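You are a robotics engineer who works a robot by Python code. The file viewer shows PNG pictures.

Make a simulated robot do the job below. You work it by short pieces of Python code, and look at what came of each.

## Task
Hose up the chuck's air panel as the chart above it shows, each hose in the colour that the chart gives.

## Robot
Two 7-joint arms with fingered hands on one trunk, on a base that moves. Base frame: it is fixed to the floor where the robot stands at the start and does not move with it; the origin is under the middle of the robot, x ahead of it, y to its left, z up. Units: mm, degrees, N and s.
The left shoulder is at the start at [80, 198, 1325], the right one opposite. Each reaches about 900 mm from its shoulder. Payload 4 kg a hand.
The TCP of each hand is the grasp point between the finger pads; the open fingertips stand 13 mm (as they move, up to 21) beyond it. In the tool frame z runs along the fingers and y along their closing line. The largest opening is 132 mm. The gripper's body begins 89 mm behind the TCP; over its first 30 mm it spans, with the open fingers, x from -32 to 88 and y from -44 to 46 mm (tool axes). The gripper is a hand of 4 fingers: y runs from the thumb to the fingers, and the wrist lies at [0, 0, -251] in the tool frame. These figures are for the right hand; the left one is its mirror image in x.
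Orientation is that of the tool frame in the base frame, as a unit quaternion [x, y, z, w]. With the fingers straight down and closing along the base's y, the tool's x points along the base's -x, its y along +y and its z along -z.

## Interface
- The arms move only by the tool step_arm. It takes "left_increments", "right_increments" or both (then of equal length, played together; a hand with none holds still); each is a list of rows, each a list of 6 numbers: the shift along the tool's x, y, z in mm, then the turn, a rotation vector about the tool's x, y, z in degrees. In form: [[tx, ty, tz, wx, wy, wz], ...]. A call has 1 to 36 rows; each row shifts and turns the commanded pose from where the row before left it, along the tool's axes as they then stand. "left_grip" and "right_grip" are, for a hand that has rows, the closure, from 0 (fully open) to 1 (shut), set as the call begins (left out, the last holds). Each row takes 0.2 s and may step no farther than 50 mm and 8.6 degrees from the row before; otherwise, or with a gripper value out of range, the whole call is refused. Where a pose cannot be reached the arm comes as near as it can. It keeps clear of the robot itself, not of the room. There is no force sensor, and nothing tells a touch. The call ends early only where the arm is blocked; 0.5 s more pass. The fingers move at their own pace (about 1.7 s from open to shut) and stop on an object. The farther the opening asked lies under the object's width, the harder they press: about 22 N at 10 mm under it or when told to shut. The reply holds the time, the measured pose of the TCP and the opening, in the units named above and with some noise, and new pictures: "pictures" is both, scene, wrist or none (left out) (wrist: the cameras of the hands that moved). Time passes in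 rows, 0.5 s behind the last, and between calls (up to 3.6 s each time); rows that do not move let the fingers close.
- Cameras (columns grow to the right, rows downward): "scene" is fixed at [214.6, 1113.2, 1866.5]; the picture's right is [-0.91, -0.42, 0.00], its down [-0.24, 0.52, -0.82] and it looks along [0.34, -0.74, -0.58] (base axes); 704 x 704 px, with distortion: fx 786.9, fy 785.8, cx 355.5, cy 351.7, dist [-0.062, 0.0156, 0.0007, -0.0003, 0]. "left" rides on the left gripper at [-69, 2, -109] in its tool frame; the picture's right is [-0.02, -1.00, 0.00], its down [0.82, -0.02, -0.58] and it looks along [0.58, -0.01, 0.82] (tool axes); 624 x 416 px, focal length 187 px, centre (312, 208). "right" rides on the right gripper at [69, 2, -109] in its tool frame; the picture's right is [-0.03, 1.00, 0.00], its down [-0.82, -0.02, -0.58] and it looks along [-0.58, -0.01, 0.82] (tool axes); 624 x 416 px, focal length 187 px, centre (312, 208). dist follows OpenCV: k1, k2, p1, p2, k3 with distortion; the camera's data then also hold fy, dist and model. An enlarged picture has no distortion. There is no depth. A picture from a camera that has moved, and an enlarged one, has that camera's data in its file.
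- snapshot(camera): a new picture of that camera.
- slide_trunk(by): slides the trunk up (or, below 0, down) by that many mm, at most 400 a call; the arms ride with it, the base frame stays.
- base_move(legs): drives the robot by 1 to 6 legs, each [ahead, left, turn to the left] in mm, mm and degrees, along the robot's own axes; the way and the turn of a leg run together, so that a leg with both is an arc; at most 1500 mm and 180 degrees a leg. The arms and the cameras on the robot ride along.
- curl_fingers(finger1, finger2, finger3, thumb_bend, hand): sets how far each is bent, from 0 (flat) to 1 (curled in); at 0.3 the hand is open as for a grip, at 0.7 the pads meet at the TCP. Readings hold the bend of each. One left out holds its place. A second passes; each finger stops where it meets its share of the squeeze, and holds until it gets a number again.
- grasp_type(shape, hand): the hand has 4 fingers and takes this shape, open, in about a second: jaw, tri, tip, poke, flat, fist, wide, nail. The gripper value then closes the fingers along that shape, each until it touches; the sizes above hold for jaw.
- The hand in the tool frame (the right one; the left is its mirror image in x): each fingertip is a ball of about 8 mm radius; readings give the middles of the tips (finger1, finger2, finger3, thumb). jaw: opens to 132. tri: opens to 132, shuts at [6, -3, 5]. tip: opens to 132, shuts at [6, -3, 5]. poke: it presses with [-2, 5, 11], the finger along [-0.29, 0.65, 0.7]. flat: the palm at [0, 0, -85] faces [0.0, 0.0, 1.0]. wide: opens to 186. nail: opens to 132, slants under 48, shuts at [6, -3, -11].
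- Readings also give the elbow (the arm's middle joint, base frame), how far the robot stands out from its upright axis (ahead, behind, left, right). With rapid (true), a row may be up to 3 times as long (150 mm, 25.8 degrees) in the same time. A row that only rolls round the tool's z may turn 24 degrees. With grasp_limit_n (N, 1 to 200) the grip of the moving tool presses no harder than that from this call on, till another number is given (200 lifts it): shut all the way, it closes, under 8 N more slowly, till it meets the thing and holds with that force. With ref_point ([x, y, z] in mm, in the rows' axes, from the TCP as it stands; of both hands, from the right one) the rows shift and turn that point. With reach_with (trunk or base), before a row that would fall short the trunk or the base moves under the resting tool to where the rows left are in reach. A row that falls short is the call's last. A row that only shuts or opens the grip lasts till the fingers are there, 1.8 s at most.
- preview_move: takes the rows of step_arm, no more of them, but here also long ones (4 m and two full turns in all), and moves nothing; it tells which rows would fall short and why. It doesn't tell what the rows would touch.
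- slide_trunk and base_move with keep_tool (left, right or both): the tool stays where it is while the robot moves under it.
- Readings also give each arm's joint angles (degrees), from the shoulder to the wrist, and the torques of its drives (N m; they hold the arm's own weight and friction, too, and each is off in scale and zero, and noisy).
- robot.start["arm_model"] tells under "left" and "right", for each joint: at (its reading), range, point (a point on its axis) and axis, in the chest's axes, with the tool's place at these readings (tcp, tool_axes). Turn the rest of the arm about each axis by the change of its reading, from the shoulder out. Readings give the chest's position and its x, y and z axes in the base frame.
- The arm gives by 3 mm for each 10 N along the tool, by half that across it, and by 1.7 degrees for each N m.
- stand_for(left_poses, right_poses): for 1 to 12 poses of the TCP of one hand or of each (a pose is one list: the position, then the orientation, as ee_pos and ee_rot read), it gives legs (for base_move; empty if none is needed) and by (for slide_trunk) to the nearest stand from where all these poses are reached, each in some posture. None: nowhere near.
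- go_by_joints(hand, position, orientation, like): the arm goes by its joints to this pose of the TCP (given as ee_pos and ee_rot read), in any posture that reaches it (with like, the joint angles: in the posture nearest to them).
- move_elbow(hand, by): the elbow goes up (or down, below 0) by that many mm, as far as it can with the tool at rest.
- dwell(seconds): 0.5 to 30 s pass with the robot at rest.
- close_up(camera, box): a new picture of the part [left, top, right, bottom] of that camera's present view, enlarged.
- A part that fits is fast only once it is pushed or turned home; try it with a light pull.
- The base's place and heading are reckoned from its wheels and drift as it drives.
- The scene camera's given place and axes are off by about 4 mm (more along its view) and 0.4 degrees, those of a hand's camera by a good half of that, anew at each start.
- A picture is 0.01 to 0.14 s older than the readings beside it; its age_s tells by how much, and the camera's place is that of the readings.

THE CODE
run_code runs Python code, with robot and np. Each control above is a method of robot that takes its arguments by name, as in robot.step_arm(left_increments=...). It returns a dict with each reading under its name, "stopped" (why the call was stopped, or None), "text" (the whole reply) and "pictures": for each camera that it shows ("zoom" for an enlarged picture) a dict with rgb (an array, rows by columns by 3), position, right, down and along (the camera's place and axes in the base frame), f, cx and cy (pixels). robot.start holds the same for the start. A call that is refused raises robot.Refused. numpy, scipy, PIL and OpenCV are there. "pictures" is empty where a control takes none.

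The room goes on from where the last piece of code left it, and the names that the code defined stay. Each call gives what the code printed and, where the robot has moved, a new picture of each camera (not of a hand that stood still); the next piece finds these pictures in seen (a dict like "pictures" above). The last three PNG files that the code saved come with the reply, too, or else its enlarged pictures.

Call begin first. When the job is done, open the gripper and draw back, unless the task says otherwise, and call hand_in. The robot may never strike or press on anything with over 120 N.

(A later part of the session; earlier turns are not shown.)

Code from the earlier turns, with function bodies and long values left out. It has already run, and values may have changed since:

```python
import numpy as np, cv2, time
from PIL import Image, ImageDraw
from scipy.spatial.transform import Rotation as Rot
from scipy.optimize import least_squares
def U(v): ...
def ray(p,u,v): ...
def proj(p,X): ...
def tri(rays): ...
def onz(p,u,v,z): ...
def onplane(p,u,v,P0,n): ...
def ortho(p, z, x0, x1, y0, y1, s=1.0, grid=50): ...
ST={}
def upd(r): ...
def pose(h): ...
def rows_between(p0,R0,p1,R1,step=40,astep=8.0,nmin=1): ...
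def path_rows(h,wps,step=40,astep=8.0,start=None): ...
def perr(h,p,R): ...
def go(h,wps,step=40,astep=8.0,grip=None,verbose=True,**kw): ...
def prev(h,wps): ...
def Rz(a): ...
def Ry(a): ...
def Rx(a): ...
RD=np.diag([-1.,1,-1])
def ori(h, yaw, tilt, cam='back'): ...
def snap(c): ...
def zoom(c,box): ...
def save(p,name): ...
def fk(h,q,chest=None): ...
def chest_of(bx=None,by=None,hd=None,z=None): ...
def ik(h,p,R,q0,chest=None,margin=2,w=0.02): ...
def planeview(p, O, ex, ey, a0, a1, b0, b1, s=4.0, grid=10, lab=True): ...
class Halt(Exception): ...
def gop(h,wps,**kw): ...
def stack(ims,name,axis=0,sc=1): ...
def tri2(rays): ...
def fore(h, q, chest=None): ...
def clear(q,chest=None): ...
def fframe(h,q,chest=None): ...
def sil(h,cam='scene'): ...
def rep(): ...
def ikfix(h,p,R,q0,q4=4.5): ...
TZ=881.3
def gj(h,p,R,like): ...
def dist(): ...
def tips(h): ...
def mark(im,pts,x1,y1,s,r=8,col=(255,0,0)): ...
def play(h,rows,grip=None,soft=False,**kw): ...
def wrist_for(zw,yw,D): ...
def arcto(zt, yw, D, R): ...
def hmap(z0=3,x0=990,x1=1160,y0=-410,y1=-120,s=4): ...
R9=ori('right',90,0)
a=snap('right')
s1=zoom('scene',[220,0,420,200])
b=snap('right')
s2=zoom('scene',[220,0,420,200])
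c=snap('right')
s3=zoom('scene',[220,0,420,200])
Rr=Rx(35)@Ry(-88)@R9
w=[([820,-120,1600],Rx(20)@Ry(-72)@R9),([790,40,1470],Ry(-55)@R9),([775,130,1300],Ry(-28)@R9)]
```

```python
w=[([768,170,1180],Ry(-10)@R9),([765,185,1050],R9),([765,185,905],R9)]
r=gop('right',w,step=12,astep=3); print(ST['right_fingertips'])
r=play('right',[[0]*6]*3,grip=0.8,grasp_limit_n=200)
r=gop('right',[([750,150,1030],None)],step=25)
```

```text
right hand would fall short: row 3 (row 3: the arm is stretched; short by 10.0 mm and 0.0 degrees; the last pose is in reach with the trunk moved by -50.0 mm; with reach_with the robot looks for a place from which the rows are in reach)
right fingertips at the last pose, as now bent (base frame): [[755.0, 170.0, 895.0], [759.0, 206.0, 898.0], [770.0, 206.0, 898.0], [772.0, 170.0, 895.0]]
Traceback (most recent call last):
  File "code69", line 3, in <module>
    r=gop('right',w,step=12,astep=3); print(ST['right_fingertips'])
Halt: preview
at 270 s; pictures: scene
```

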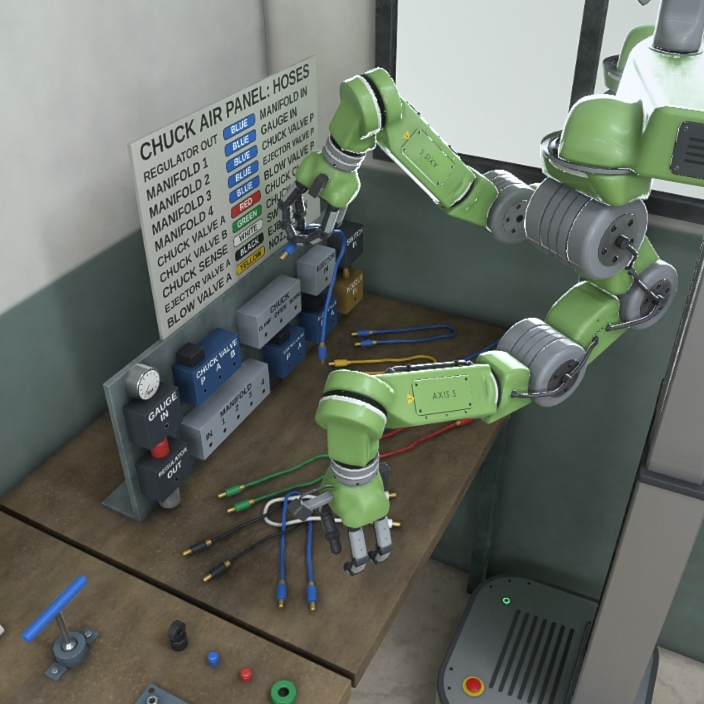

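```python
w=[([768,160,1180],Ry(-10)@R9),([765,165,1050],R9),([765,165,965],R9)]
r=gop('right',w,step=12,astep=3); print(ST['right_fingertips'],pose('left')[0])
r=upd(robot.slide_trunk(by=-58)); print(pose('right')[0],pose('left')[0])
r=play('right',[[0]*6]*3,grip=0.8,grasp_limit_n=200)
r=upd(robot.slide_trunk(by=58))
r=gop('right',[([720,100,1030],None)],step=25)
```

```text
right at [764.1 167.4 961.4] err [-0.9  2.4 -3.6] [ 0.    0.32 -0.16] w 0.0 q [-41.6, 42.0, 11.6, 38.8, 143.1, 112.9, 4.1]
[[17.8, 8.5, 7.6], [-17.8, 6.1, 3.7], [-18.2, -6.3, 3.8], [17.5, -8.0, 7.0]] [ 521.7  474.8 1036.9]
[764.4 169.3 905.2] [520.5 473.  979.4]
right at [ 718.9   99.1 1029.5] err [-1.1 -0.9 -0.5] [ 0.24 -0.08 -0.  ] w 28.3 q [-39.0, 14.5, 40.6, 57.1, 121.0, 146.7, -20.6]
at 284 s; pictures: scene, right
```

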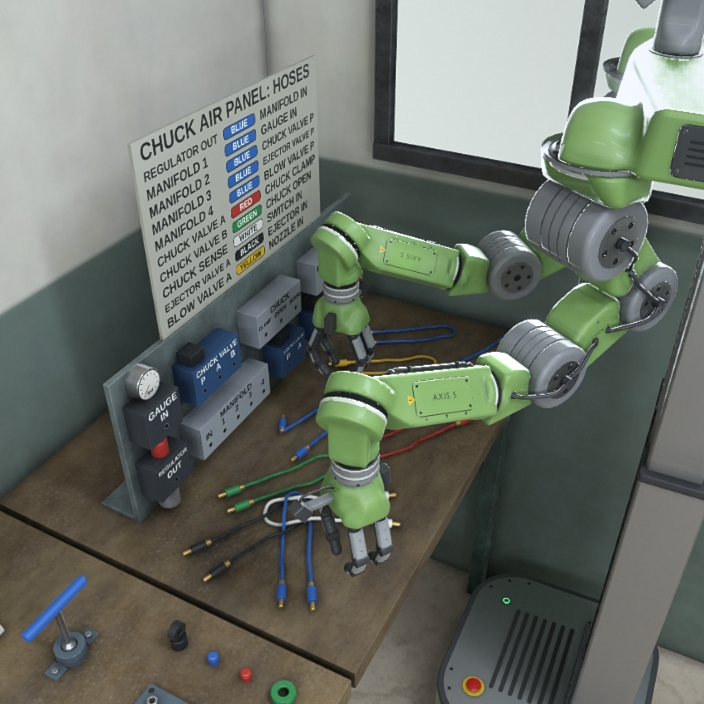

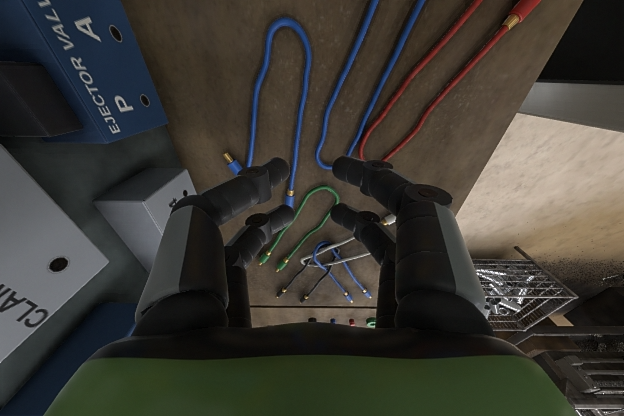

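```python
Rn=seen['right']
za=zoom('scene',[90,300,310,530]); zb=zoom('scene',[220,190,400,390])
pa=dict(GAUGE=(252,384),REG=(281,547),CVP=(370,276),CVA=(415,235),CVB=(459,194),MIN=(387,441),M1=(430,398),M2=(471,355),M3=(511,315),M4=(548,277))
pb=dict(SWITCH=(510,222),EJ=(410,314),NOZ=(510,383),BVP=(398,497),BVA=(432,463),CLAMP=(199,509),OPEN=(252,460),SENSE=(302,413),EVP=(279,617),EVA=(319,578))
srays={k:ray(za,*v) for k,v in pa.items()}; srays.update({k:ray(zb,*v) for k,v in pb.items()})
for k,uv in dict(EVP=(145,100),EVA=(116,34),CLAMP=(58,264)).items(): print(k,tri([srays[k],ray(Rn,*uv)]))
F0=tri([srays['EVP'],ray(Rn,145,100)])[0]; nn=Rz(-2.6)@np.array([1.,0,0])
PORT={}
for k,(o,d) in srays.items():
    PORT[k]=o+d*((F0-o)@nn)/(d@nn); print(k,PORT[k])
Image.fromarray(np.zeros((8,8,3),np.uint8)).save('n.png')
```

```text
EVP (array([856.38,  41.26, 959.44]), array([0.86, 0.86]))
EVA (array([852.75,   1.  , 961.58]), array([1.13, 1.13]))
CLAMP (array([ 859.18,  109.42, 1072.75]), array([0.55, 0.55]))
GAUGE [ 872.4   393.93 1070.59]
REG [872.42 394.41 955.9 ]
CVP [ 867.84  293.61 1070.96]
CVA [ 865.96  252.15 1071.  ]
CVB [ 864.03  209.6  1071.61]
MIN [868.07 298.69 955.77]
M1 [866.17 256.84 955.71]
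M2 [864.27 214.94 957.04]
M3 [862.34 172.48 957.01]
M4 [860.48 131.43 957.71]
SWITCH [ 843.66 -238.95 1074.51]
EJ [ 849.31 -114.54 1073.66]
NOZ [ 843.66 -238.87  960.19]
BVP [850.2  -94.95 958.69]
BVA [ 848.3  -136.78  958.7 ]
CLAMP [ 859.45  108.71 1071.63]
OPEN [ 857.1    57.01 1072.11]
SENSE [ 854.77    5.64 1073.06]
EVP [856.34  40.24 958.02]
EVA [854.36  -3.3  957.35]
at 284 s; pictures: n.png
```

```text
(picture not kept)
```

```python
lib5 = r'''
PY=-2.6
def pax(): 
    R=Rz(PY); return R[:,0],R[:,1],R[:,2]
def zoom_at(cam,X,half_mm,full=None):
    s=full if full is not None else snap(cam)
    c=proj(s,X); d=(np.array(X)-s['position'])@s['along']
    H,W=s['rgb'].shape[:2]
    r=max(half_mm*s['f']/d*np.hypot(1,np.hypot(c[0]-s['cx'],c[1]-s['cy'])/s['f']),H/12.)
    rw=r*W/H
    x0=min(max(c[0]-rw,0),W-2*rw); y0=min(max(c[1]-r,0),H-2*r)
    return zoom(cam,[x0,y0,x0+2*rw,y0+2*r])
def sample(p,X):
    uv=proj(p,X.reshape(-1,3)).astype(np.float32).reshape(X.shape[:-1]+(2,))
    return cv2.remap(np.ascontiguousarray(p['rgb']),uv[...,0],uv[...,1],cv2.INTER_CUBIC)
'''
open('lib5.py','w').write(lib5); exec(lib5)
r=gop('right',[([740,-40,1010],ori('right',45,0)),([760,-60,1000],ori('right',PY,0))],grip=0.3)
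r=gop('left',[([600,400,1040],ori('left',0,0,'front')),([660,330,1040],Rz(-90)@RD),([740,280,1000],ori('left',PY,0))],grip=0.3)
ims=[]
for h,ks in (('left',['REG','MIN','M1','M2']),('right',['EVP','EVA','BVP','BVA'])):
    s=snap(h)
    for k in ks:
        z=zoom_at(h,PORT[k],15,s); n_,ey,ez=pax()
        ims.append(np.asarray(planeview(z,PORT[k],-ey,-ez,-12,12,-12,12,s=16,grid=4)))
_=stack([stack(ims[:4],None,1),stack(ims[4:],None,1)],'holes.png')
```

```text
right at [ 761.4  -60.4 1002.7] err [ 1.4 -0.4  2.7] [ 0.12  0.23 -0.26] w 89.7 q [-19.8, 11.2, 27.4, 76.8, 114.1, 155.1, 45.9]
left at [ 738.7  279.9 1001.8] err [-1.3 -0.1  1.8] [0.   0.   0.19] w 89.4 q [14.0, -8.4, 52.5, 68.4, 59.5, -147.2, -46.2]
at 294 s; pictures: scene, right, left, holes.png
```

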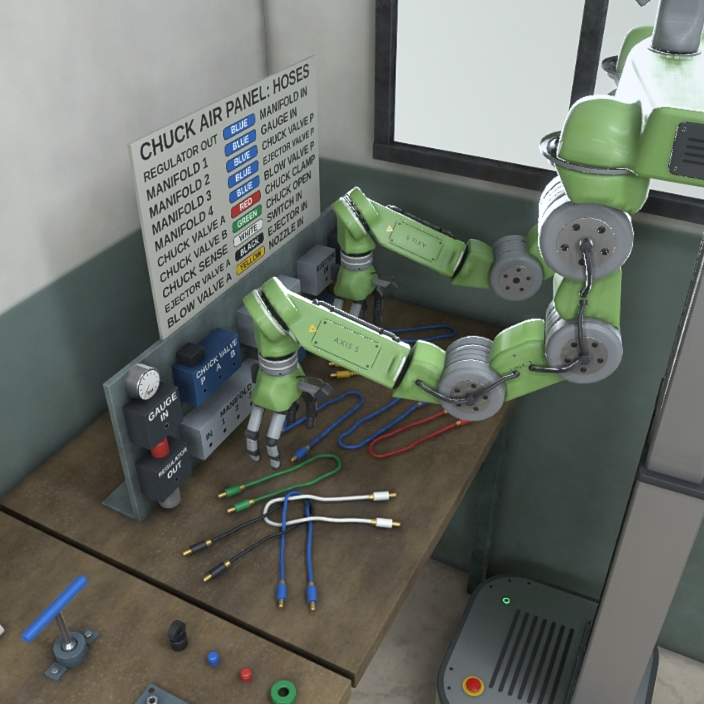

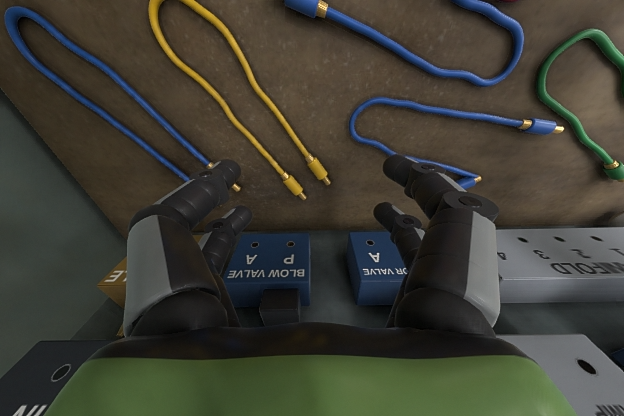

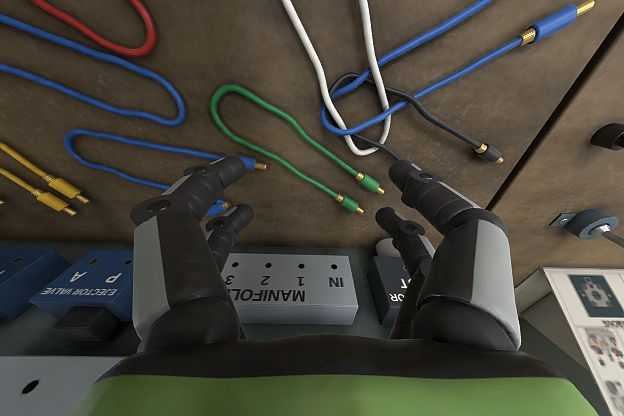

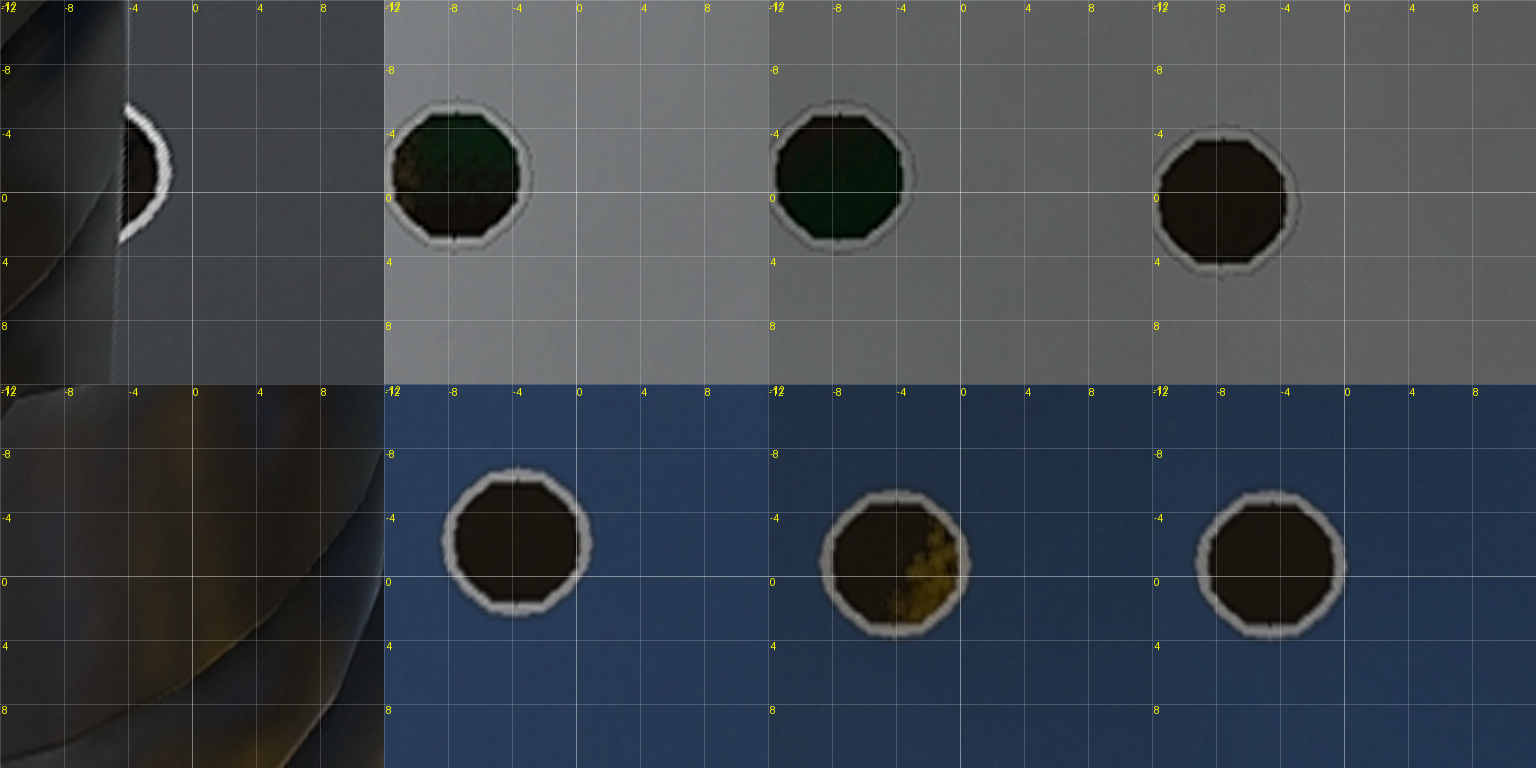

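```python
lib6 = r'''
from scipy import ndimage as ndi
def find_hole(z,X0,rng=10,s=10.,r0=3.95):
    n_,ey,ez=pax(); m=rng+7; N=int(2*m*s)+1
    g=np.linspace(-m,m,N); A,B=np.meshgrid(g,g)
    X=np.array(X0)+A[...,None]*(-ey)+B[...,None]*(-ez)
    im=sample(z,X).astype(np.float32).mean(-1)
    L=np.log(im+12)
    k=int(5.5*s); gg=np.arange(-k,k+1)/s; rr=np.hypot(*np.meshgrid(gg,gg))
    kin=((rr>r0-1.0)&(rr<r0-0.15)).astype(np.float32); kout=((rr>r0+0.1)&(rr<r0+0.65)).astype(np.float32)
    sc=cv2.filter2D(L,-1,kout/kout.sum()-kin/kin.sum())
    sc[(abs(A)>rng)|(abs(B)>rng)]=-9
    i,j=np.unravel_index(sc.argmax(),sc.shape); c=np.array([g[j],g[i]])
    th=np.radians(np.arange(0,360,5)); rs=np.arange(2.6,5.2,0.05); ok=None
    for it in range(3):
        a=c[0]+np.cos(th)[:,None]*rs; b=c[1]+np.sin(th)[:,None]*rs
        pr=ndi.map_coordinates(im,[(b+m)*s,(a+m)*s],order=1)
        gr=ndi.gaussian_filter1d(pr,3,axis=1,order=1); jj=gr[:,4:-4].argmax(1)+4
        st=gr[np.arange(len(th)),jj]; re=rs[jj]
        ok=(st>0.35*np.percentile(st,75))&(abs(re-np.median(re))<0.7)
        if ok.sum()<12: return None
        for _ in range(2):
            M=np.stack([np.ones(len(th)),np.cos(th),np.sin(th)],1)
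            co=np.linalg.lstsq(M[ok],re[ok],rcond=None)[0]; res=re-M@co
            ok=ok&(abs(res)<max(0.2,2.5*res[ok].std()))
        c=c+co[1:]
    Xc=np.array(X0)-c[0]*ey-c[1]*ez
    return dict(X=Xc,off=c,r=co[0],n=ok.mean(),rms=res[ok].std(),score=sc.max(),uv=proj(z,Xc))
def camT(p):
    return np.array(p['position'],float),np.stack([p['right'],p['down'],p['along']],1)
'''
open('lib6.py','w').write(lib6); exec(lib6)
OBS=[]
def collect(h,keys=None,rng=10,maxd=330):
    s=snap(h); p,R=pose(h); got=[]; cp,cR=camT(s)
    rec=dict(h=h,p=p,R=R,cp=cp,cR=cR,o={})
    for k in (keys or PORT):
        d=PORT[k]-s['position']; c=proj(s,PORT[k])
        if d@s['along']<20 or not(15<c[0]<609 and 12<c[1]<345) or (c[1]>318 and 100<c[0]<520): continue
        if np.linalg.norm(d)>maxd or U(d)@pax()[0]<0.5: continue
        z=zoom_at(h,PORT[k],18,s); f=find_hole(z,PORT[k],rng)
        if f and f['n']>0.85 and f['rms']<0.16 and abs(f['r']-3.95)<0.35 and f['score']>0.35:
            zp,zR=camT(z); v=zR.T@(f['X']-zp); rec['o'][k]=v/np.linalg.norm(v); got.append((k,f['off'].round(1).tolist(),round(f['r'],2)))
    OBS.append(rec); print(h,p,got); return rec
t=time.time(); collect('left'); collect('right'); print(time.time()-t)
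for o in OBS: print(o['R'].T@(o['cp']-o['p']),(o['R'].T@o['cR']).round(4).tolist())
```

```text
left [ 738.7  279.9 1001.8] [('MIN', [-7.5, -1.1], np.float64(3.98)), ('M1', [-7.6, -0.9], np.float64(3.99)), ('M2', [-7.6, 0.6], np.float64(4.0)), ('M3', [-8.1, 0.7], np.float64(4.0))]
right [ 761.8  -60.8 1002.4] [('BVP', [-4.1, -0.8], np.float64(3.93)), ('BVA', [-4.6, -0.7], np.float64(3.92)), ('EVA', [-3.7, -2.1], np.float64(3.91))]
6.515779972076416
[ -69.88    1.84 -106.7 ] [[-0.026, 0.8164, 0.5769], [-0.9997, -0.0207, -0.0157], [-0.001, -0.5771, 0.8167]]
[  67.8     2.74 -108.96] [[-0.0266, -0.8157, -0.5779], [0.9996, -0.0211, -0.016], [0.0008, -0.5781, 0.816]]
at 294 s; pictures: 352_zoom.png, 353_zoom.png, 354_zoom.png
```

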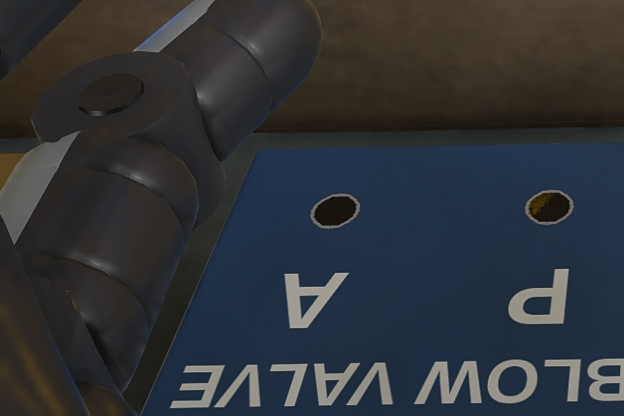

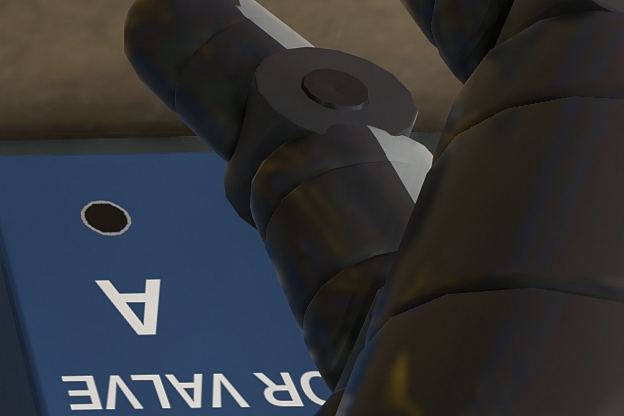

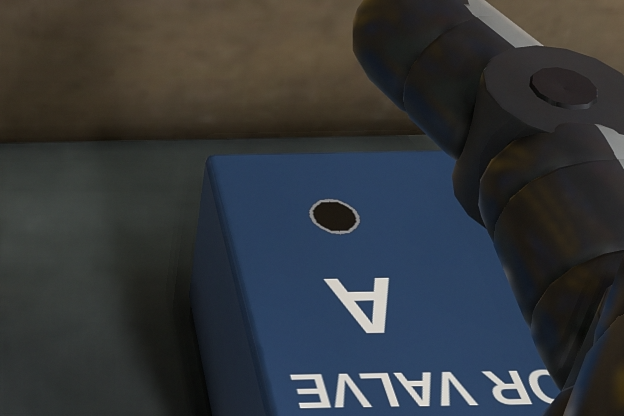

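```python
for k in PORT: PORT[k]=PORT[k]+[0,5.5,1]
def facex(y): return 856.4+0.0454*(y-45)
Lp=[(100,390,1000,0,0),(55,400,975,0,0),(60,300,975,0,0),(130,330,1040,-20,10),(70,390,1090,0,3),(70,290,1095,0,3),(110,240,1110,15,15),(60,215,980,0,0),(90,200,1090,-10,8),(120,250,990,20,12)]
for d,y,z,yaw,t in Lp:
    gop('left',[([facex(y)-d-(15 if yaw else 0),y,z],ori('left',PY+yaw,t))],verbose=False); collect('left',rng=7)
gop('left',[([700,380,1040],ori('left',20,0))],verbose=False)
Rpp=[(100,-220,1000,0,0),(55,-232,975,0,0),(60,-110,975,0,0),(130,-150,1040,-20,10),(70,-225,1090,0,3),(70,-110,1095,0,3),(110,-40,1110,15,15),(70,50,1090,0,3),(60,20,980,0,0),(110,100,1100,20,12),(90,130,990,10,5)]
for d,y,z,yaw,t in Rpp:
    gop('right',[([facex(y)-d-(15 if yaw else 0),y,z],ori('right',PY+yaw,t))],verbose=False); collect('right',rng=7)
Image.fromarray(np.zeros((8,8,3),np.uint8)).save('n.png')
```

```text
left [772.7 390.2 998.4] [('REG', [-1.0, -2.8], np.float64(3.94)), ('MIN', [-2.7, -2.4], np.float64(3.97))]
left [818.9 400.3 975.5] [('REG', [-0.3, -3.9], np.float64(3.91))]
left [805.8 298.7 976.8] [('MIN', [-1.8, -3.9], np.float64(3.92)), ('M1', [-2.5, -3.8], np.float64(3.93))]
left [ 725.1  332.1 1039.4] [('CVP', [-2.3, -1.8], np.float64(3.95)), ('CVA', [-2.2, -1.6], np.float64(3.94)), ('MIN', [-2.3, -3.2], np.float64(3.95)), ('M1', [-2.5, -2.9], np.float64(3.96)), ('M2', [-2.8, -1.4], np.float64(3.95))]
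left [ 804.4  389.1 1087.9] [('GAUGE', [-0.5, -3.0], np.float64(3.94)), ('REG', [0.1, -3.6], np.float64(3.95))]
left [ 794.7  291.2 1096.3] [('CVP', [-0.6, -1.7], np.float64(3.97)), ('CVA', [-0.4, -1.4], np.float64(3.98)), ('CVB', [-1.2, -0.5], np.float64(3.99)), ('MIN', [-0.5, -2.0], np.float64(3.97)), ('M1', [-0.6, -1.6], np.float64(3.97)), ('M2', [-0.6, 0.2], np.float64(3.99)), ('OPEN', [-0.3, 0.9], np.float64(4.02))]
left [ 743.2  236.9 1108.8] [('GAUGE', [1.4, -0.2], np.float64(3.95)), ('CVP', [-0.1, 0.4], np.float64(3.97)), ('CVA', [0.1, 0.6], np.float64(3.98)), ('CVB', [-0.6, 1.3], np.float64(4.0)), ('M1', [-0.2, 0.8], np.float64(3.99)), ('M2', [-0.2, 2.4], np.float64(4.0)), ('M3', [-0.6, 2.6], np.float64(4.01)), ('SENSE', [0.9, 3.2], np.float64(4.03))]
left [803.3 216.  979.3] [('M1', [-0.6, -3.6], np.float64(3.9)), ('M2', [-1.5, -1.9], np.float64(3.91)), ('M3', [-2.9, -1.6], np.float64(3.93))]
left [ 760.   197.8 1092.4] [('GAUGE', [3.7, -3.3], np.float64(3.88)), ('CVA', [-0.2, -2.2], np.float64(3.9)), ('CVB', [-1.7, -1.3], np.float64(3.91)), ('M1', [-0.7, -4.4], np.float64(3.91)), ('M2', [-1.5, -2.8], np.float64(3.92)), ('M3', [-2.8, -2.5], np.float64(3.92)), ('M4', [-2.6, -1.5], np.float64(3.93)), ('CLAMP', [-3.7, -0.8], np.float64(3.93))]
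left [726.6 251.8 989.2] [('REG', [0.9, 0.3], np.float64(3.94)), ('MIN', [-1.2, 0.4], np.float64(3.95)), ('M1', [-1.5, 0.5], np.float64(3.96)), ('M2', [-1.9, 1.9], np.float64(3.97)), ('EVP', [-1.2, 3.4], np.float64(4.0))]
right [ 744.9 -221.5  999.3] [('NOZ', [2.8, 3.1], np.float64(3.96)), ('BVA', [2.7, 1.4], np.float64(3.94)), ('EVA', [2.8, -0.3], np.float64(3.93))]
right [ 788.4 -229.6  975.5] [('NOZ', [1.7, 3.6], np.float64(3.97))]
right [ 790.8 -109.   976.4] [('BVP', [2.2, 0.5], np.float64(3.92)), ('BVA', [1.7, 0.7], np.float64(3.93))]
right [ 699.6 -152.3 1038.5] [('NOZ', [1.6, 5.3], np.float64(3.97)), ('BVA', [1.2, 3.6], np.float64(3.96)), ('SENSE', [2.0, 3.7], np.float64(3.93))]
right [ 774.6 -226.3 1091.1] [('SWITCH', [2.5, 3.4], np.float64(3.96)), ('NOZ', [3.3, 3.0], np.float64(3.93))]
right [ 779.2 -107.9 1093.2] [('EJ', [1.5, 2.9], np.float64(3.94)), ('BVP', [1.0, 1.4], np.float64(3.93)), ('BVA', [0.7, 1.8], np.float64(3.92))]
right [ 727.5  -41.3 1111.2] [('SWITCH', [1.0, 3.5], np.float64(3.97)), ('BVP', [1.4, 1.7], np.float64(3.94)), ('CLAMP', [2.4, 0.4], np.float64(3.9)), ('OPEN', [2.0, 0.9], np.float64(3.92)), ('SENSE', [2.0, 1.9], np.float64(3.93))]
right [ 788.3   53.6 1089.2] [('CVA', [4.7, -0.3], np.float64(3.9)), ('CLAMP', [1.1, 0.6], np.float64(3.91)), ('OPEN', [0.4, 1.1], np.float64(3.92)), ('SENSE', [0.3, 2.2], np.float64(3.93)), ('EVP', [1.6, 0.2], np.float64(3.9)), ('EVA', [-0.6, -0.3], np.float64(3.9))]
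right [795.8  18.  980.7] [('EVP', [2.1, 1.9], np.float64(3.93)), ('EVA', [-0.0, 1.3], np.float64(3.94))]
right [ 730.8   99.2 1100. ] [('CVA', [5.3, -0.1], np.float64(3.91)), ('CVB', [3.9, 0.6], np.float64(3.91)), ('M4', [3.6, 0.0], np.float64(3.9)), ('EJ', [1.3, 2.8], np.float64(3.94)), ('CLAMP', [2.4, 0.7], np.float64(3.92)), ('OPEN', [1.9, 1.2], np.float64(3.92)), ('EVP', [3.0, 0.6], np.float64(3.92))]
right [754.8 129.1 988.3] [('M2', [0.5, 0.9], np.float64(3.95)), ('M3', [-0.2, 1.0], np.float64(3.95)), ('M4', [0.6, 1.9], np.float64(3.96)), ('BVP', [0.6, 3.7], np.float64(3.97))]
at 324 s; pictures: scene, right, left, n.png
```

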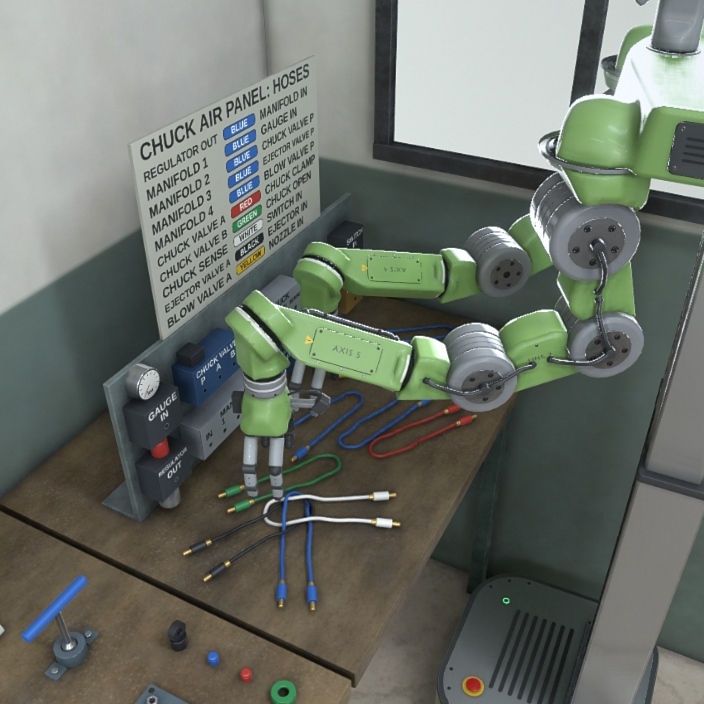

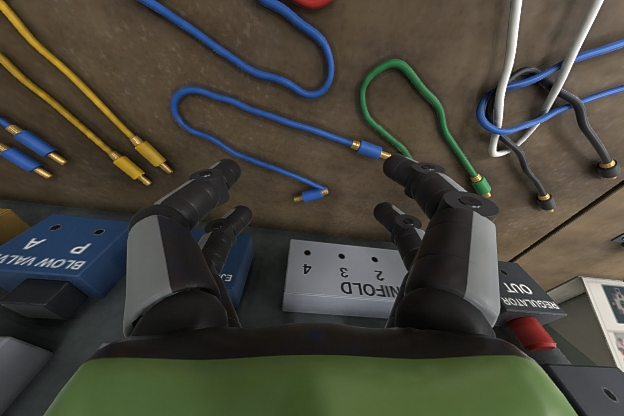

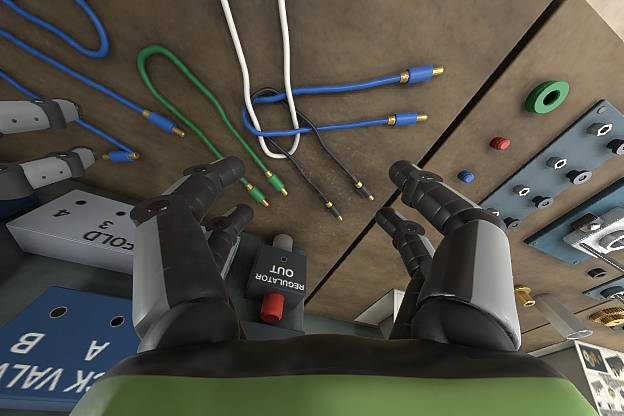

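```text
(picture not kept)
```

```python
KEYS=list(PORT); UP=['GAUGE','CVP','CVA','CVB','SWITCH','EJ','CLAMP','OPEN','SENSE']
for h in ('left','right'):
    a=np.array([o['R'].T@(o['cp']-o['p']) for o in OBS if o['h']==h]); print(h,a.mean(0),a.std(0))
    a=Rot.from_matrix([o['R'].T@o['cR'] for o in OBS if o['h']==h]); m=a.mean(); print(np.degrees((m.inv()*a).as_rotvec()).std(0))
def ba(mode,sp=0.7,sr=0.15):
    nO=len(OBS); MT={}
    for h in ('left','right'):
        MT[h]=(np.mean([o['R'].T@(o['cp']-o['p']) for o in OBS if o['h']==h],0),Rot.from_matrix([o['R'].T@o['cR'] for o in OBS if o['h']==h]).mean().as_matrix())
    def ports(x):
        R=Rz(x[1]); O=np.array([x[0],0,0])
        return {k:O+R@np.array([0,x[4+i],0])+[0,0,x[3] if k in UP else x[2]] for i,k in enumerate(KEYS)}
    def f(x):
        P=ports(x); res=[]; pr=[]
        for i,o in enumerate(OBS):
            c=x[24:30] if o['h']=='left' else x[30:36]; d=x[36+6*i:42+6*i]
            if mode=='cam': cp,cR=o['cp'],o['cR']
            else: cp,cR=o['p']+o['R']@MT[o['h']][0],o['R']@MT[o['h']][1]
            cR2=cR@Rot.from_rotvec(np.radians(c[3:]+d[3:])).as_matrix(); cp2=cp+cR@(c[:3]+d[:3])
            for k,v in o['o'].items():
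                w=cR2.T@(P[k]-cp2); res+=list(np.cross(w,v)/0.1)
            pr+=list(d[:3]/sp)+list(d[3:]/sr)
        return np.r_[res,pr,x[24:27]/2.5,x[27:30]/.3,x[30:33]/2.5,x[33:36]/.3]
    x0=np.r_[855,-2.6,958,1072,[PORT[k][1] for k in KEYS],np.zeros(12+6*nO)]
    s=least_squares(f,x0,loss='soft_l1'); x=s.x
    d=x[36:].reshape(-1,6); n=sum(len(o['o']) for o in OBS)*3
    cov=np.linalg.inv(s.jac.T@s.jac)
    print(mode,'cost',s.cost,'rms mm',np.sqrt((s.fun[:n]**2).sum()/(n/3))*.1,'panel',x[:4],'\n L',x[24:30],'R',x[30:36],'\n pose dev',d.std(0),'\n sd',np.sqrt(np.diag(cov))[[0,1,2,3,24,25,26,27,28,29]])
    return x,ports(x),MT
xa,Pa,MT=ba('cam'); xb,Pb,MT=ba('ee')
for k in KEYS: print(k,Pa[k],Pb[k])
```

```text
left [ -69.2     2.58 -109.1 ] [0.95 0.81 1.09]
[0.08 0.1  0.06]
right [  68.67    2.35 -109.33] [0.73 0.55 0.71]
[0.06 0.1  0.08]
cam cost 22.492807519902012 rms mm 0.018863122163683195 panel [ 857.15   -2.67  956.9  1071.86] 
 L [-3.06 -0.42  1.37 -0.28  0.16 -0.23] R [ 0.07  1.62 -0.02  0.04  0.05 -0.04] 
 pose dev [0.43 0.45 0.65 0.07 0.06 0.04] 
 sd [1.07 0.11 1.57 1.56 1.35 1.34 1.37 0.11 0.11 0.1 ]
ee cost 23.022990469991736 rms mm 0.025138273772773126 panel [ 858.92   -2.68  955.84 1071.07] 
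 L [-2.45  0.49  2.66 -0.23  0.16 -0.23] R [-0.04  2.65  1.82  0.14  0.09 -0.06] 
 pose dev [0.48 0.35 0.62 0.06 0.07 0.06] 
 sd [1.15 0.11 1.77 1.76 1.25 1.48 1.53 0.1  0.11 0.1 ]
GAUGE [ 875.73  398.24 1071.86] [ 877.64  399.03 1071.07]
REG [875.73 398.27 956.9 ] [877.64 399.07 955.84]
CVP [ 871.07  298.43 1071.86] [ 872.95  299.03 1071.07]
CVA [ 869.11  256.49 1071.86] [ 870.98  257.01 1071.07]
CVB [ 867.16  214.58 1071.86] [ 869.01  215.   1071.07]
MIN [871.3  303.46 956.9 ] [873.18 304.09 955.84]
M1 [869.35 261.52 956.9 ] [871.21 262.03 955.84]
M2 [867.39 219.61 956.9 ] [869.24 220.04 955.84]
M3 [865.44 177.7  956.9 ] [867.27 178.01 955.84]
M4 [863.48 135.77 956.9 ] [865.3  136.   955.84]
SWITCH [ 846.17 -235.37 1071.86] [ 847.88 -235.59 1071.07]
EJ [ 851.99 -110.73 1071.86] [ 853.73 -110.85 1071.07]
NOZ [ 846.15 -235.81  956.9 ] [ 847.87 -235.8   955.84]
BVP [852.92 -90.75 956.9 ] [854.67 -90.82 955.84]
BVA [ 850.96 -132.74  956.9 ] [ 852.7  -132.8   955.84]
CLAMP [ 862.46  113.88 1071.86] [ 864.27  114.   1071.07]
OPEN [ 860.04   62.01 1071.86] [ 861.83   62.05 1071.07]
SENSE [ 857.62   10.13 1071.86] [ 859.4    10.14 1071.07]
EVP [859.2   43.97 956.9 ] [860.99  44.04 955.84]
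EVA [857.25   2.08 956.9 ] [859.03   2.21 955.84]
at 324 s; pictures: none, as the robot has not moved
```

```python
gop('right',[([700,-100,1000],ori('right',0,0))],verbose=False,grip=0.8); gop('left',[([740,330,990],ori('left',0,0))],verbose=False,grip=0.8); upd(robot.dwell(seconds=1))
HE={}
for h,c in (('left',xb[24:30]),('right',xb[30:36])):
    HE[h]=[MT[h][0]+MT[h][1]@c[:3],MT[h][1]@Rot.from_rotvec(np.radians(c[3:])).as_matrix()]; print(h,HE[h][0])
def toolcam(h,z):
    # the same picture, with its camera given in the tool frame
    t=dict(z); t['position']=HE[h][0]; t['right'],t['down'],t['along']=HE[h][1].T; return t
def circ(c,axis,r,n=72):
    a=U(axis); u=U(np.cross(a,[0.01,1,0.02] if abs(a[1])<0.9 else [1,0,0])); v=np.cross(a,u); th=np.linspace(0,2*np.pi,n)
    return c+r*(np.cos(th)[:,None]*u+np.sin(th)[:,None]*v)
ims=[]; FT={}
for h in ('left','right'):
    z=zoom(h,[240,140,384,236]); t=toolcam(h,z); FT[h]=(t,np.array(ST[h+'_fingertips']))
    im=Image.fromarray(np.clip(z['rgb']*1.5,0,255).astype(np.uint8)).resize((1248,832),Image.BICUBIC); d=ImageDraw.Draw(im)
    for c in np.array(ST[h+'_fingertips']):
        c=np.array([18*np.sign(c[0]),np.sign(c[1])*np.abs(FT[h][1][:,1]).mean(),5.2])
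        d.line([tuple(x) for x in (proj(t,circ(c,c-t['position'],8))+0.5)*2],fill=(255,0,0))
    ims.append(im); print(ST[h+'_fingertips'])
_=stack(ims,'tips.png')
```

```text
left [ -67.21    4.98 -107.21]
right [  65.46    2.23 -109.36]
[[-18.1, 21.2, 4.9], [18.2, 20.6, 6.5], [17.5, -21.3, 4.6], [-17.5, -21.3, 5.1]]
[[17.2, 21.1, 5.2], [-17.8, 20.8, 5.5], [-17.9, -21.2, 4.7], [18.2, -21.0, 5.7]]
at 328 s; pictures: scene, right, left, tips.png
```

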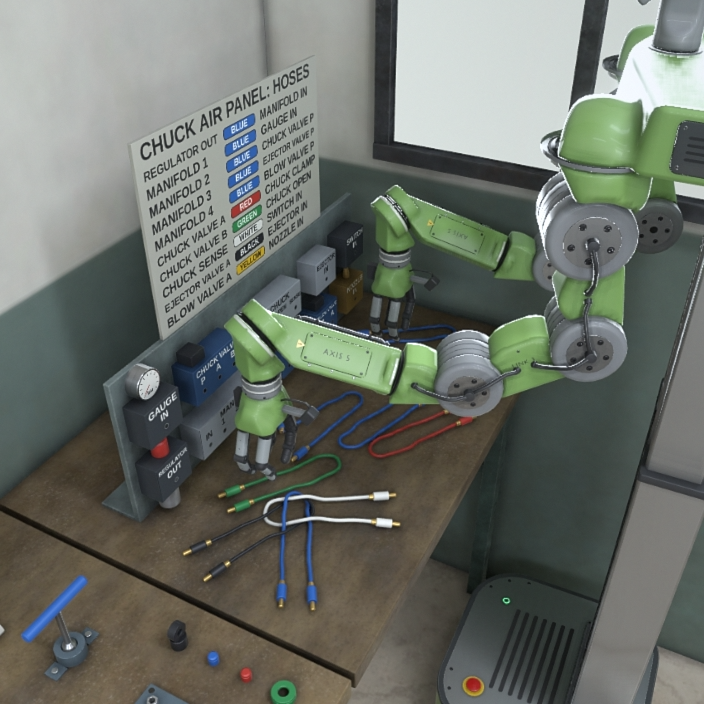

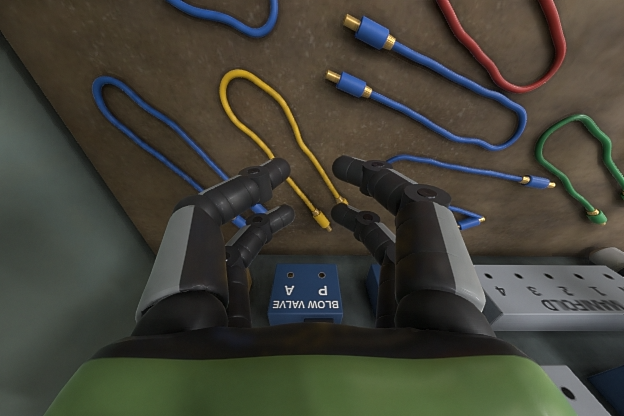

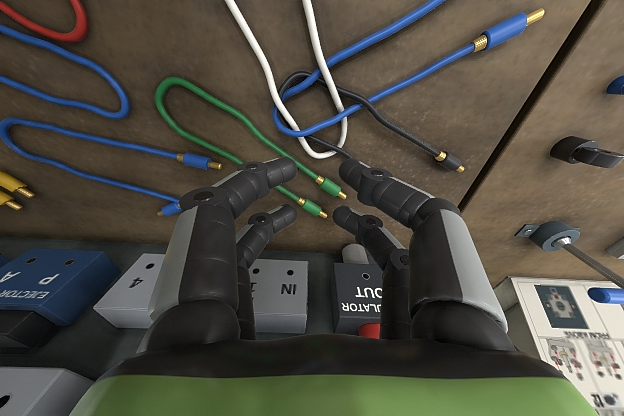

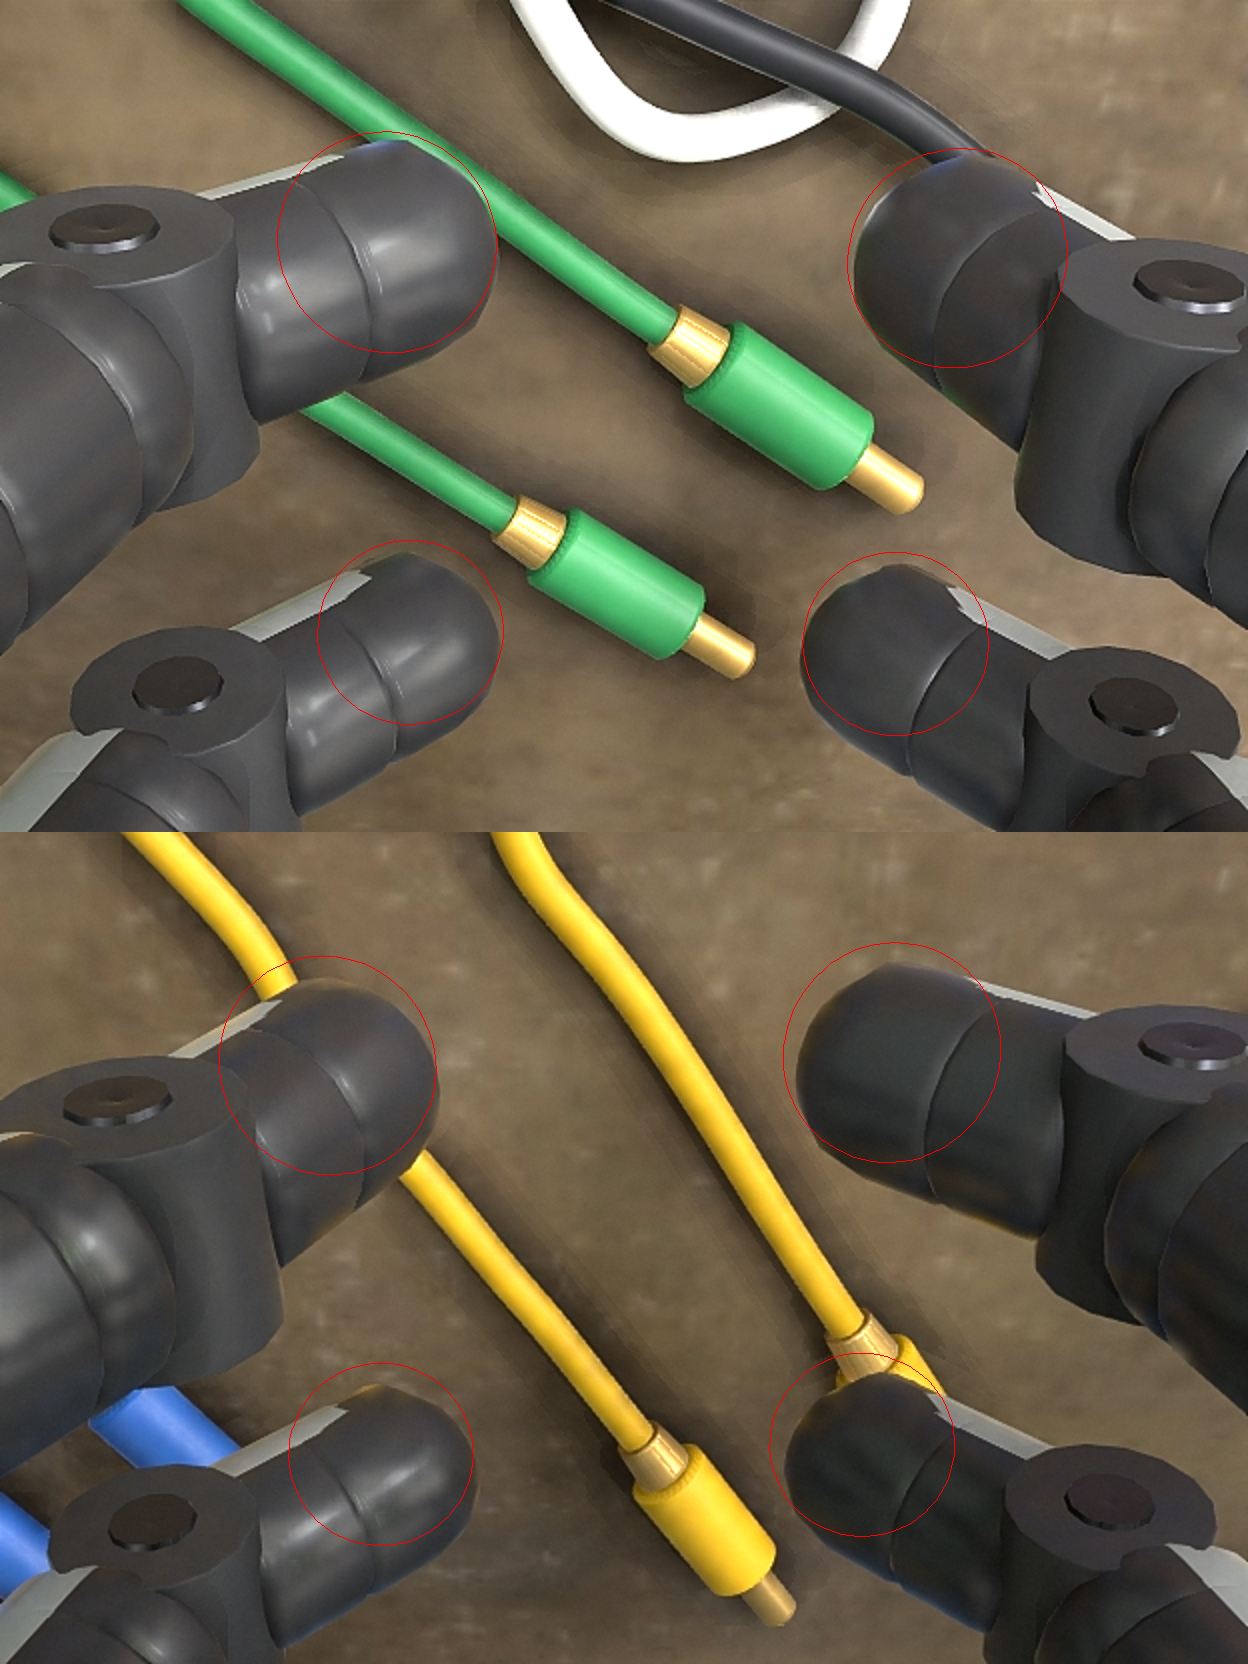

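```python
HE['left'][0]=HE['left'][0]+HE['left'][1]@np.array([0,-0.8,0]); HE['right'][0]=HE['right'][0]+HE['right'][1]@np.array([-0.6,-1.8,0])
def avgpose(h,p,R,cp,cR):
    Rt=Rot.from_matrix([R,cR@MT[h][1].T]).mean().as_matrix()
    return 0.55*p+0.45*(cp-Rt@MT[h][0]),Rt
def ba2():
    nO=len(OBS); AP=[avgpose(o['h'],o['p'],o['R'],o['cp'],o['cR']) for o in OBS]
    def ports(x):
        R=Rz(x[1]); O=np.array([x[0],0,0])
        return {k:O+R@np.array([0,x[4+i],0])+[0,0,x[3] if k in UP else x[2]] for i,k in enumerate(KEYS)}
    def f(x):
        P=ports(x); res=[]; pr=[]
        for i,o in enumerate(OBS):
            c=x[24:30] if o['h']=='left' else x[30:36]; d=x[36+6*i:42+6*i]; p,R=AP[i]
            cp,cR=p+R@HE[o['h']][0],R@HE[o['h']][1]
            cR2=cR@Rot.from_rotvec(np.radians(c[3:]+d[3:])).as_matrix(); cp2=cp+cR@(c[:3]+d[:3])
            for k,v in o['o'].items(): res+=list(np.cross(cR2.T@(P[k]-cp2),v)/0.04)
            pr+=list(d[:3]/.5)+list(d[3:]/.07)
        return np.r_[res,pr,x[24:27]/[.3,.3,1.5],x[27:30]/.2,x[30:33]/[.3,.3,1.5],x[33:36]/.2]
    s=least_squares(f,np.r_[xb[:24],np.zeros(12+6*nO)],loss='soft_l1'); x=s.x
    print(s.cost,x[:4],x[24:30],x[30:36],x[36:].reshape(-1,6).std(0)); return x,ports(x)
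x,PORT=ba2(); PY=float(x[1])
for h,c in (('left',x[24:30]),('right',x[30:36])):
    HE[h]=[HE[h][0]+HE[h][1]@c[:3],HE[h][1]@Rot.from_rotvec(np.radians(c[3:])).as_matrix()]; print(h,HE[h][0])
for k in KEYS: print(k,PORT[k],round(x[4+KEYS.index(k)],2))
lib7 = r'''
def look(h):
    # snapshot with the calibrated camera; also the averaged tool pose
    s=snap(h); return calib(h,s)
def calib(h,z):
    p,R=pose(h); cp,cR=camT(z); p,R=avgpose(h,p,R,cp,cR)
    t=dict(z); t['position']=p+R@HE[h][0]; t['right'],t['down'],t['along']=(R@HE[h][1]).T; t['p']=p; t['R']=R; return t
def czoom(h,X,half,full):
    z=zoom_at(h,X,half,full); t=dict(full)
    for k in ('rgb','f','cx','cy'): t[k]=z[k]
    return t
'''
open('lib7.py','w').write(lib7); exec(lib7)
gop('left',[([700,485,990],None),([700,485,915],None)],verbose=False)
s=look('left'); X=np.array([632,483,TZ+6.75]); z=czoom('left',X,36,s)
a=Rz(118)@np.array([1.,0,0]); planeview(z,X,a,np.cross(a,[0,0,1.]),-36,36,-18,18,s=20,grid=2).save('plug.png')
```

```text
38.32405240891754 [ 858.21   -2.71  955.06 1070.22] [-0.25 -0.19  0.39 -0.04 -0.03  0.02] [ 0.25  0.41 -0.   -0.06 -0.03  0.03] [0.43 0.4  0.6  0.03 0.05 0.05]
left [ -67.78    5.24 -106.32]
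right [  66.61    1.91 -108.57]
GAUGE [ 877.07  398.54 1070.22] 398.99
REG [877.07 398.55 955.06] 399.0
CVP [ 872.34  298.57 1070.22] 298.9
CVA [ 870.35  256.57 1070.22] 256.86
CVB [ 868.36  214.58 1070.22] 214.82
MIN [872.57 303.59 955.06] 303.93
M1 [870.59 261.57 955.06] 261.87
M2 [868.6  219.59 955.06] 219.84
M3 [866.61 177.6  955.06] 177.8
M4 [864.62 135.6  955.06] 135.75
SWITCH [ 847.04 -235.95 1070.22] -236.21
EJ [ 852.95 -111.23 1070.22] -111.36
NOZ [ 847.03 -236.25  955.06] -236.52
BVP [853.89 -91.2  955.06] -91.3
BVA [ 851.91 -133.21  955.06] -133.35
CLAMP [ 863.59  113.65 1070.22] 113.77
OPEN [ 861.13   61.69 1070.22] 61.76
SENSE [ 858.67    9.74 1070.22] 9.75
EVP [860.27  43.66 955.06] 43.71
EVA [858.29   1.74 955.06] 1.75
at 330 s; pictures: scene, left, plug.png
```

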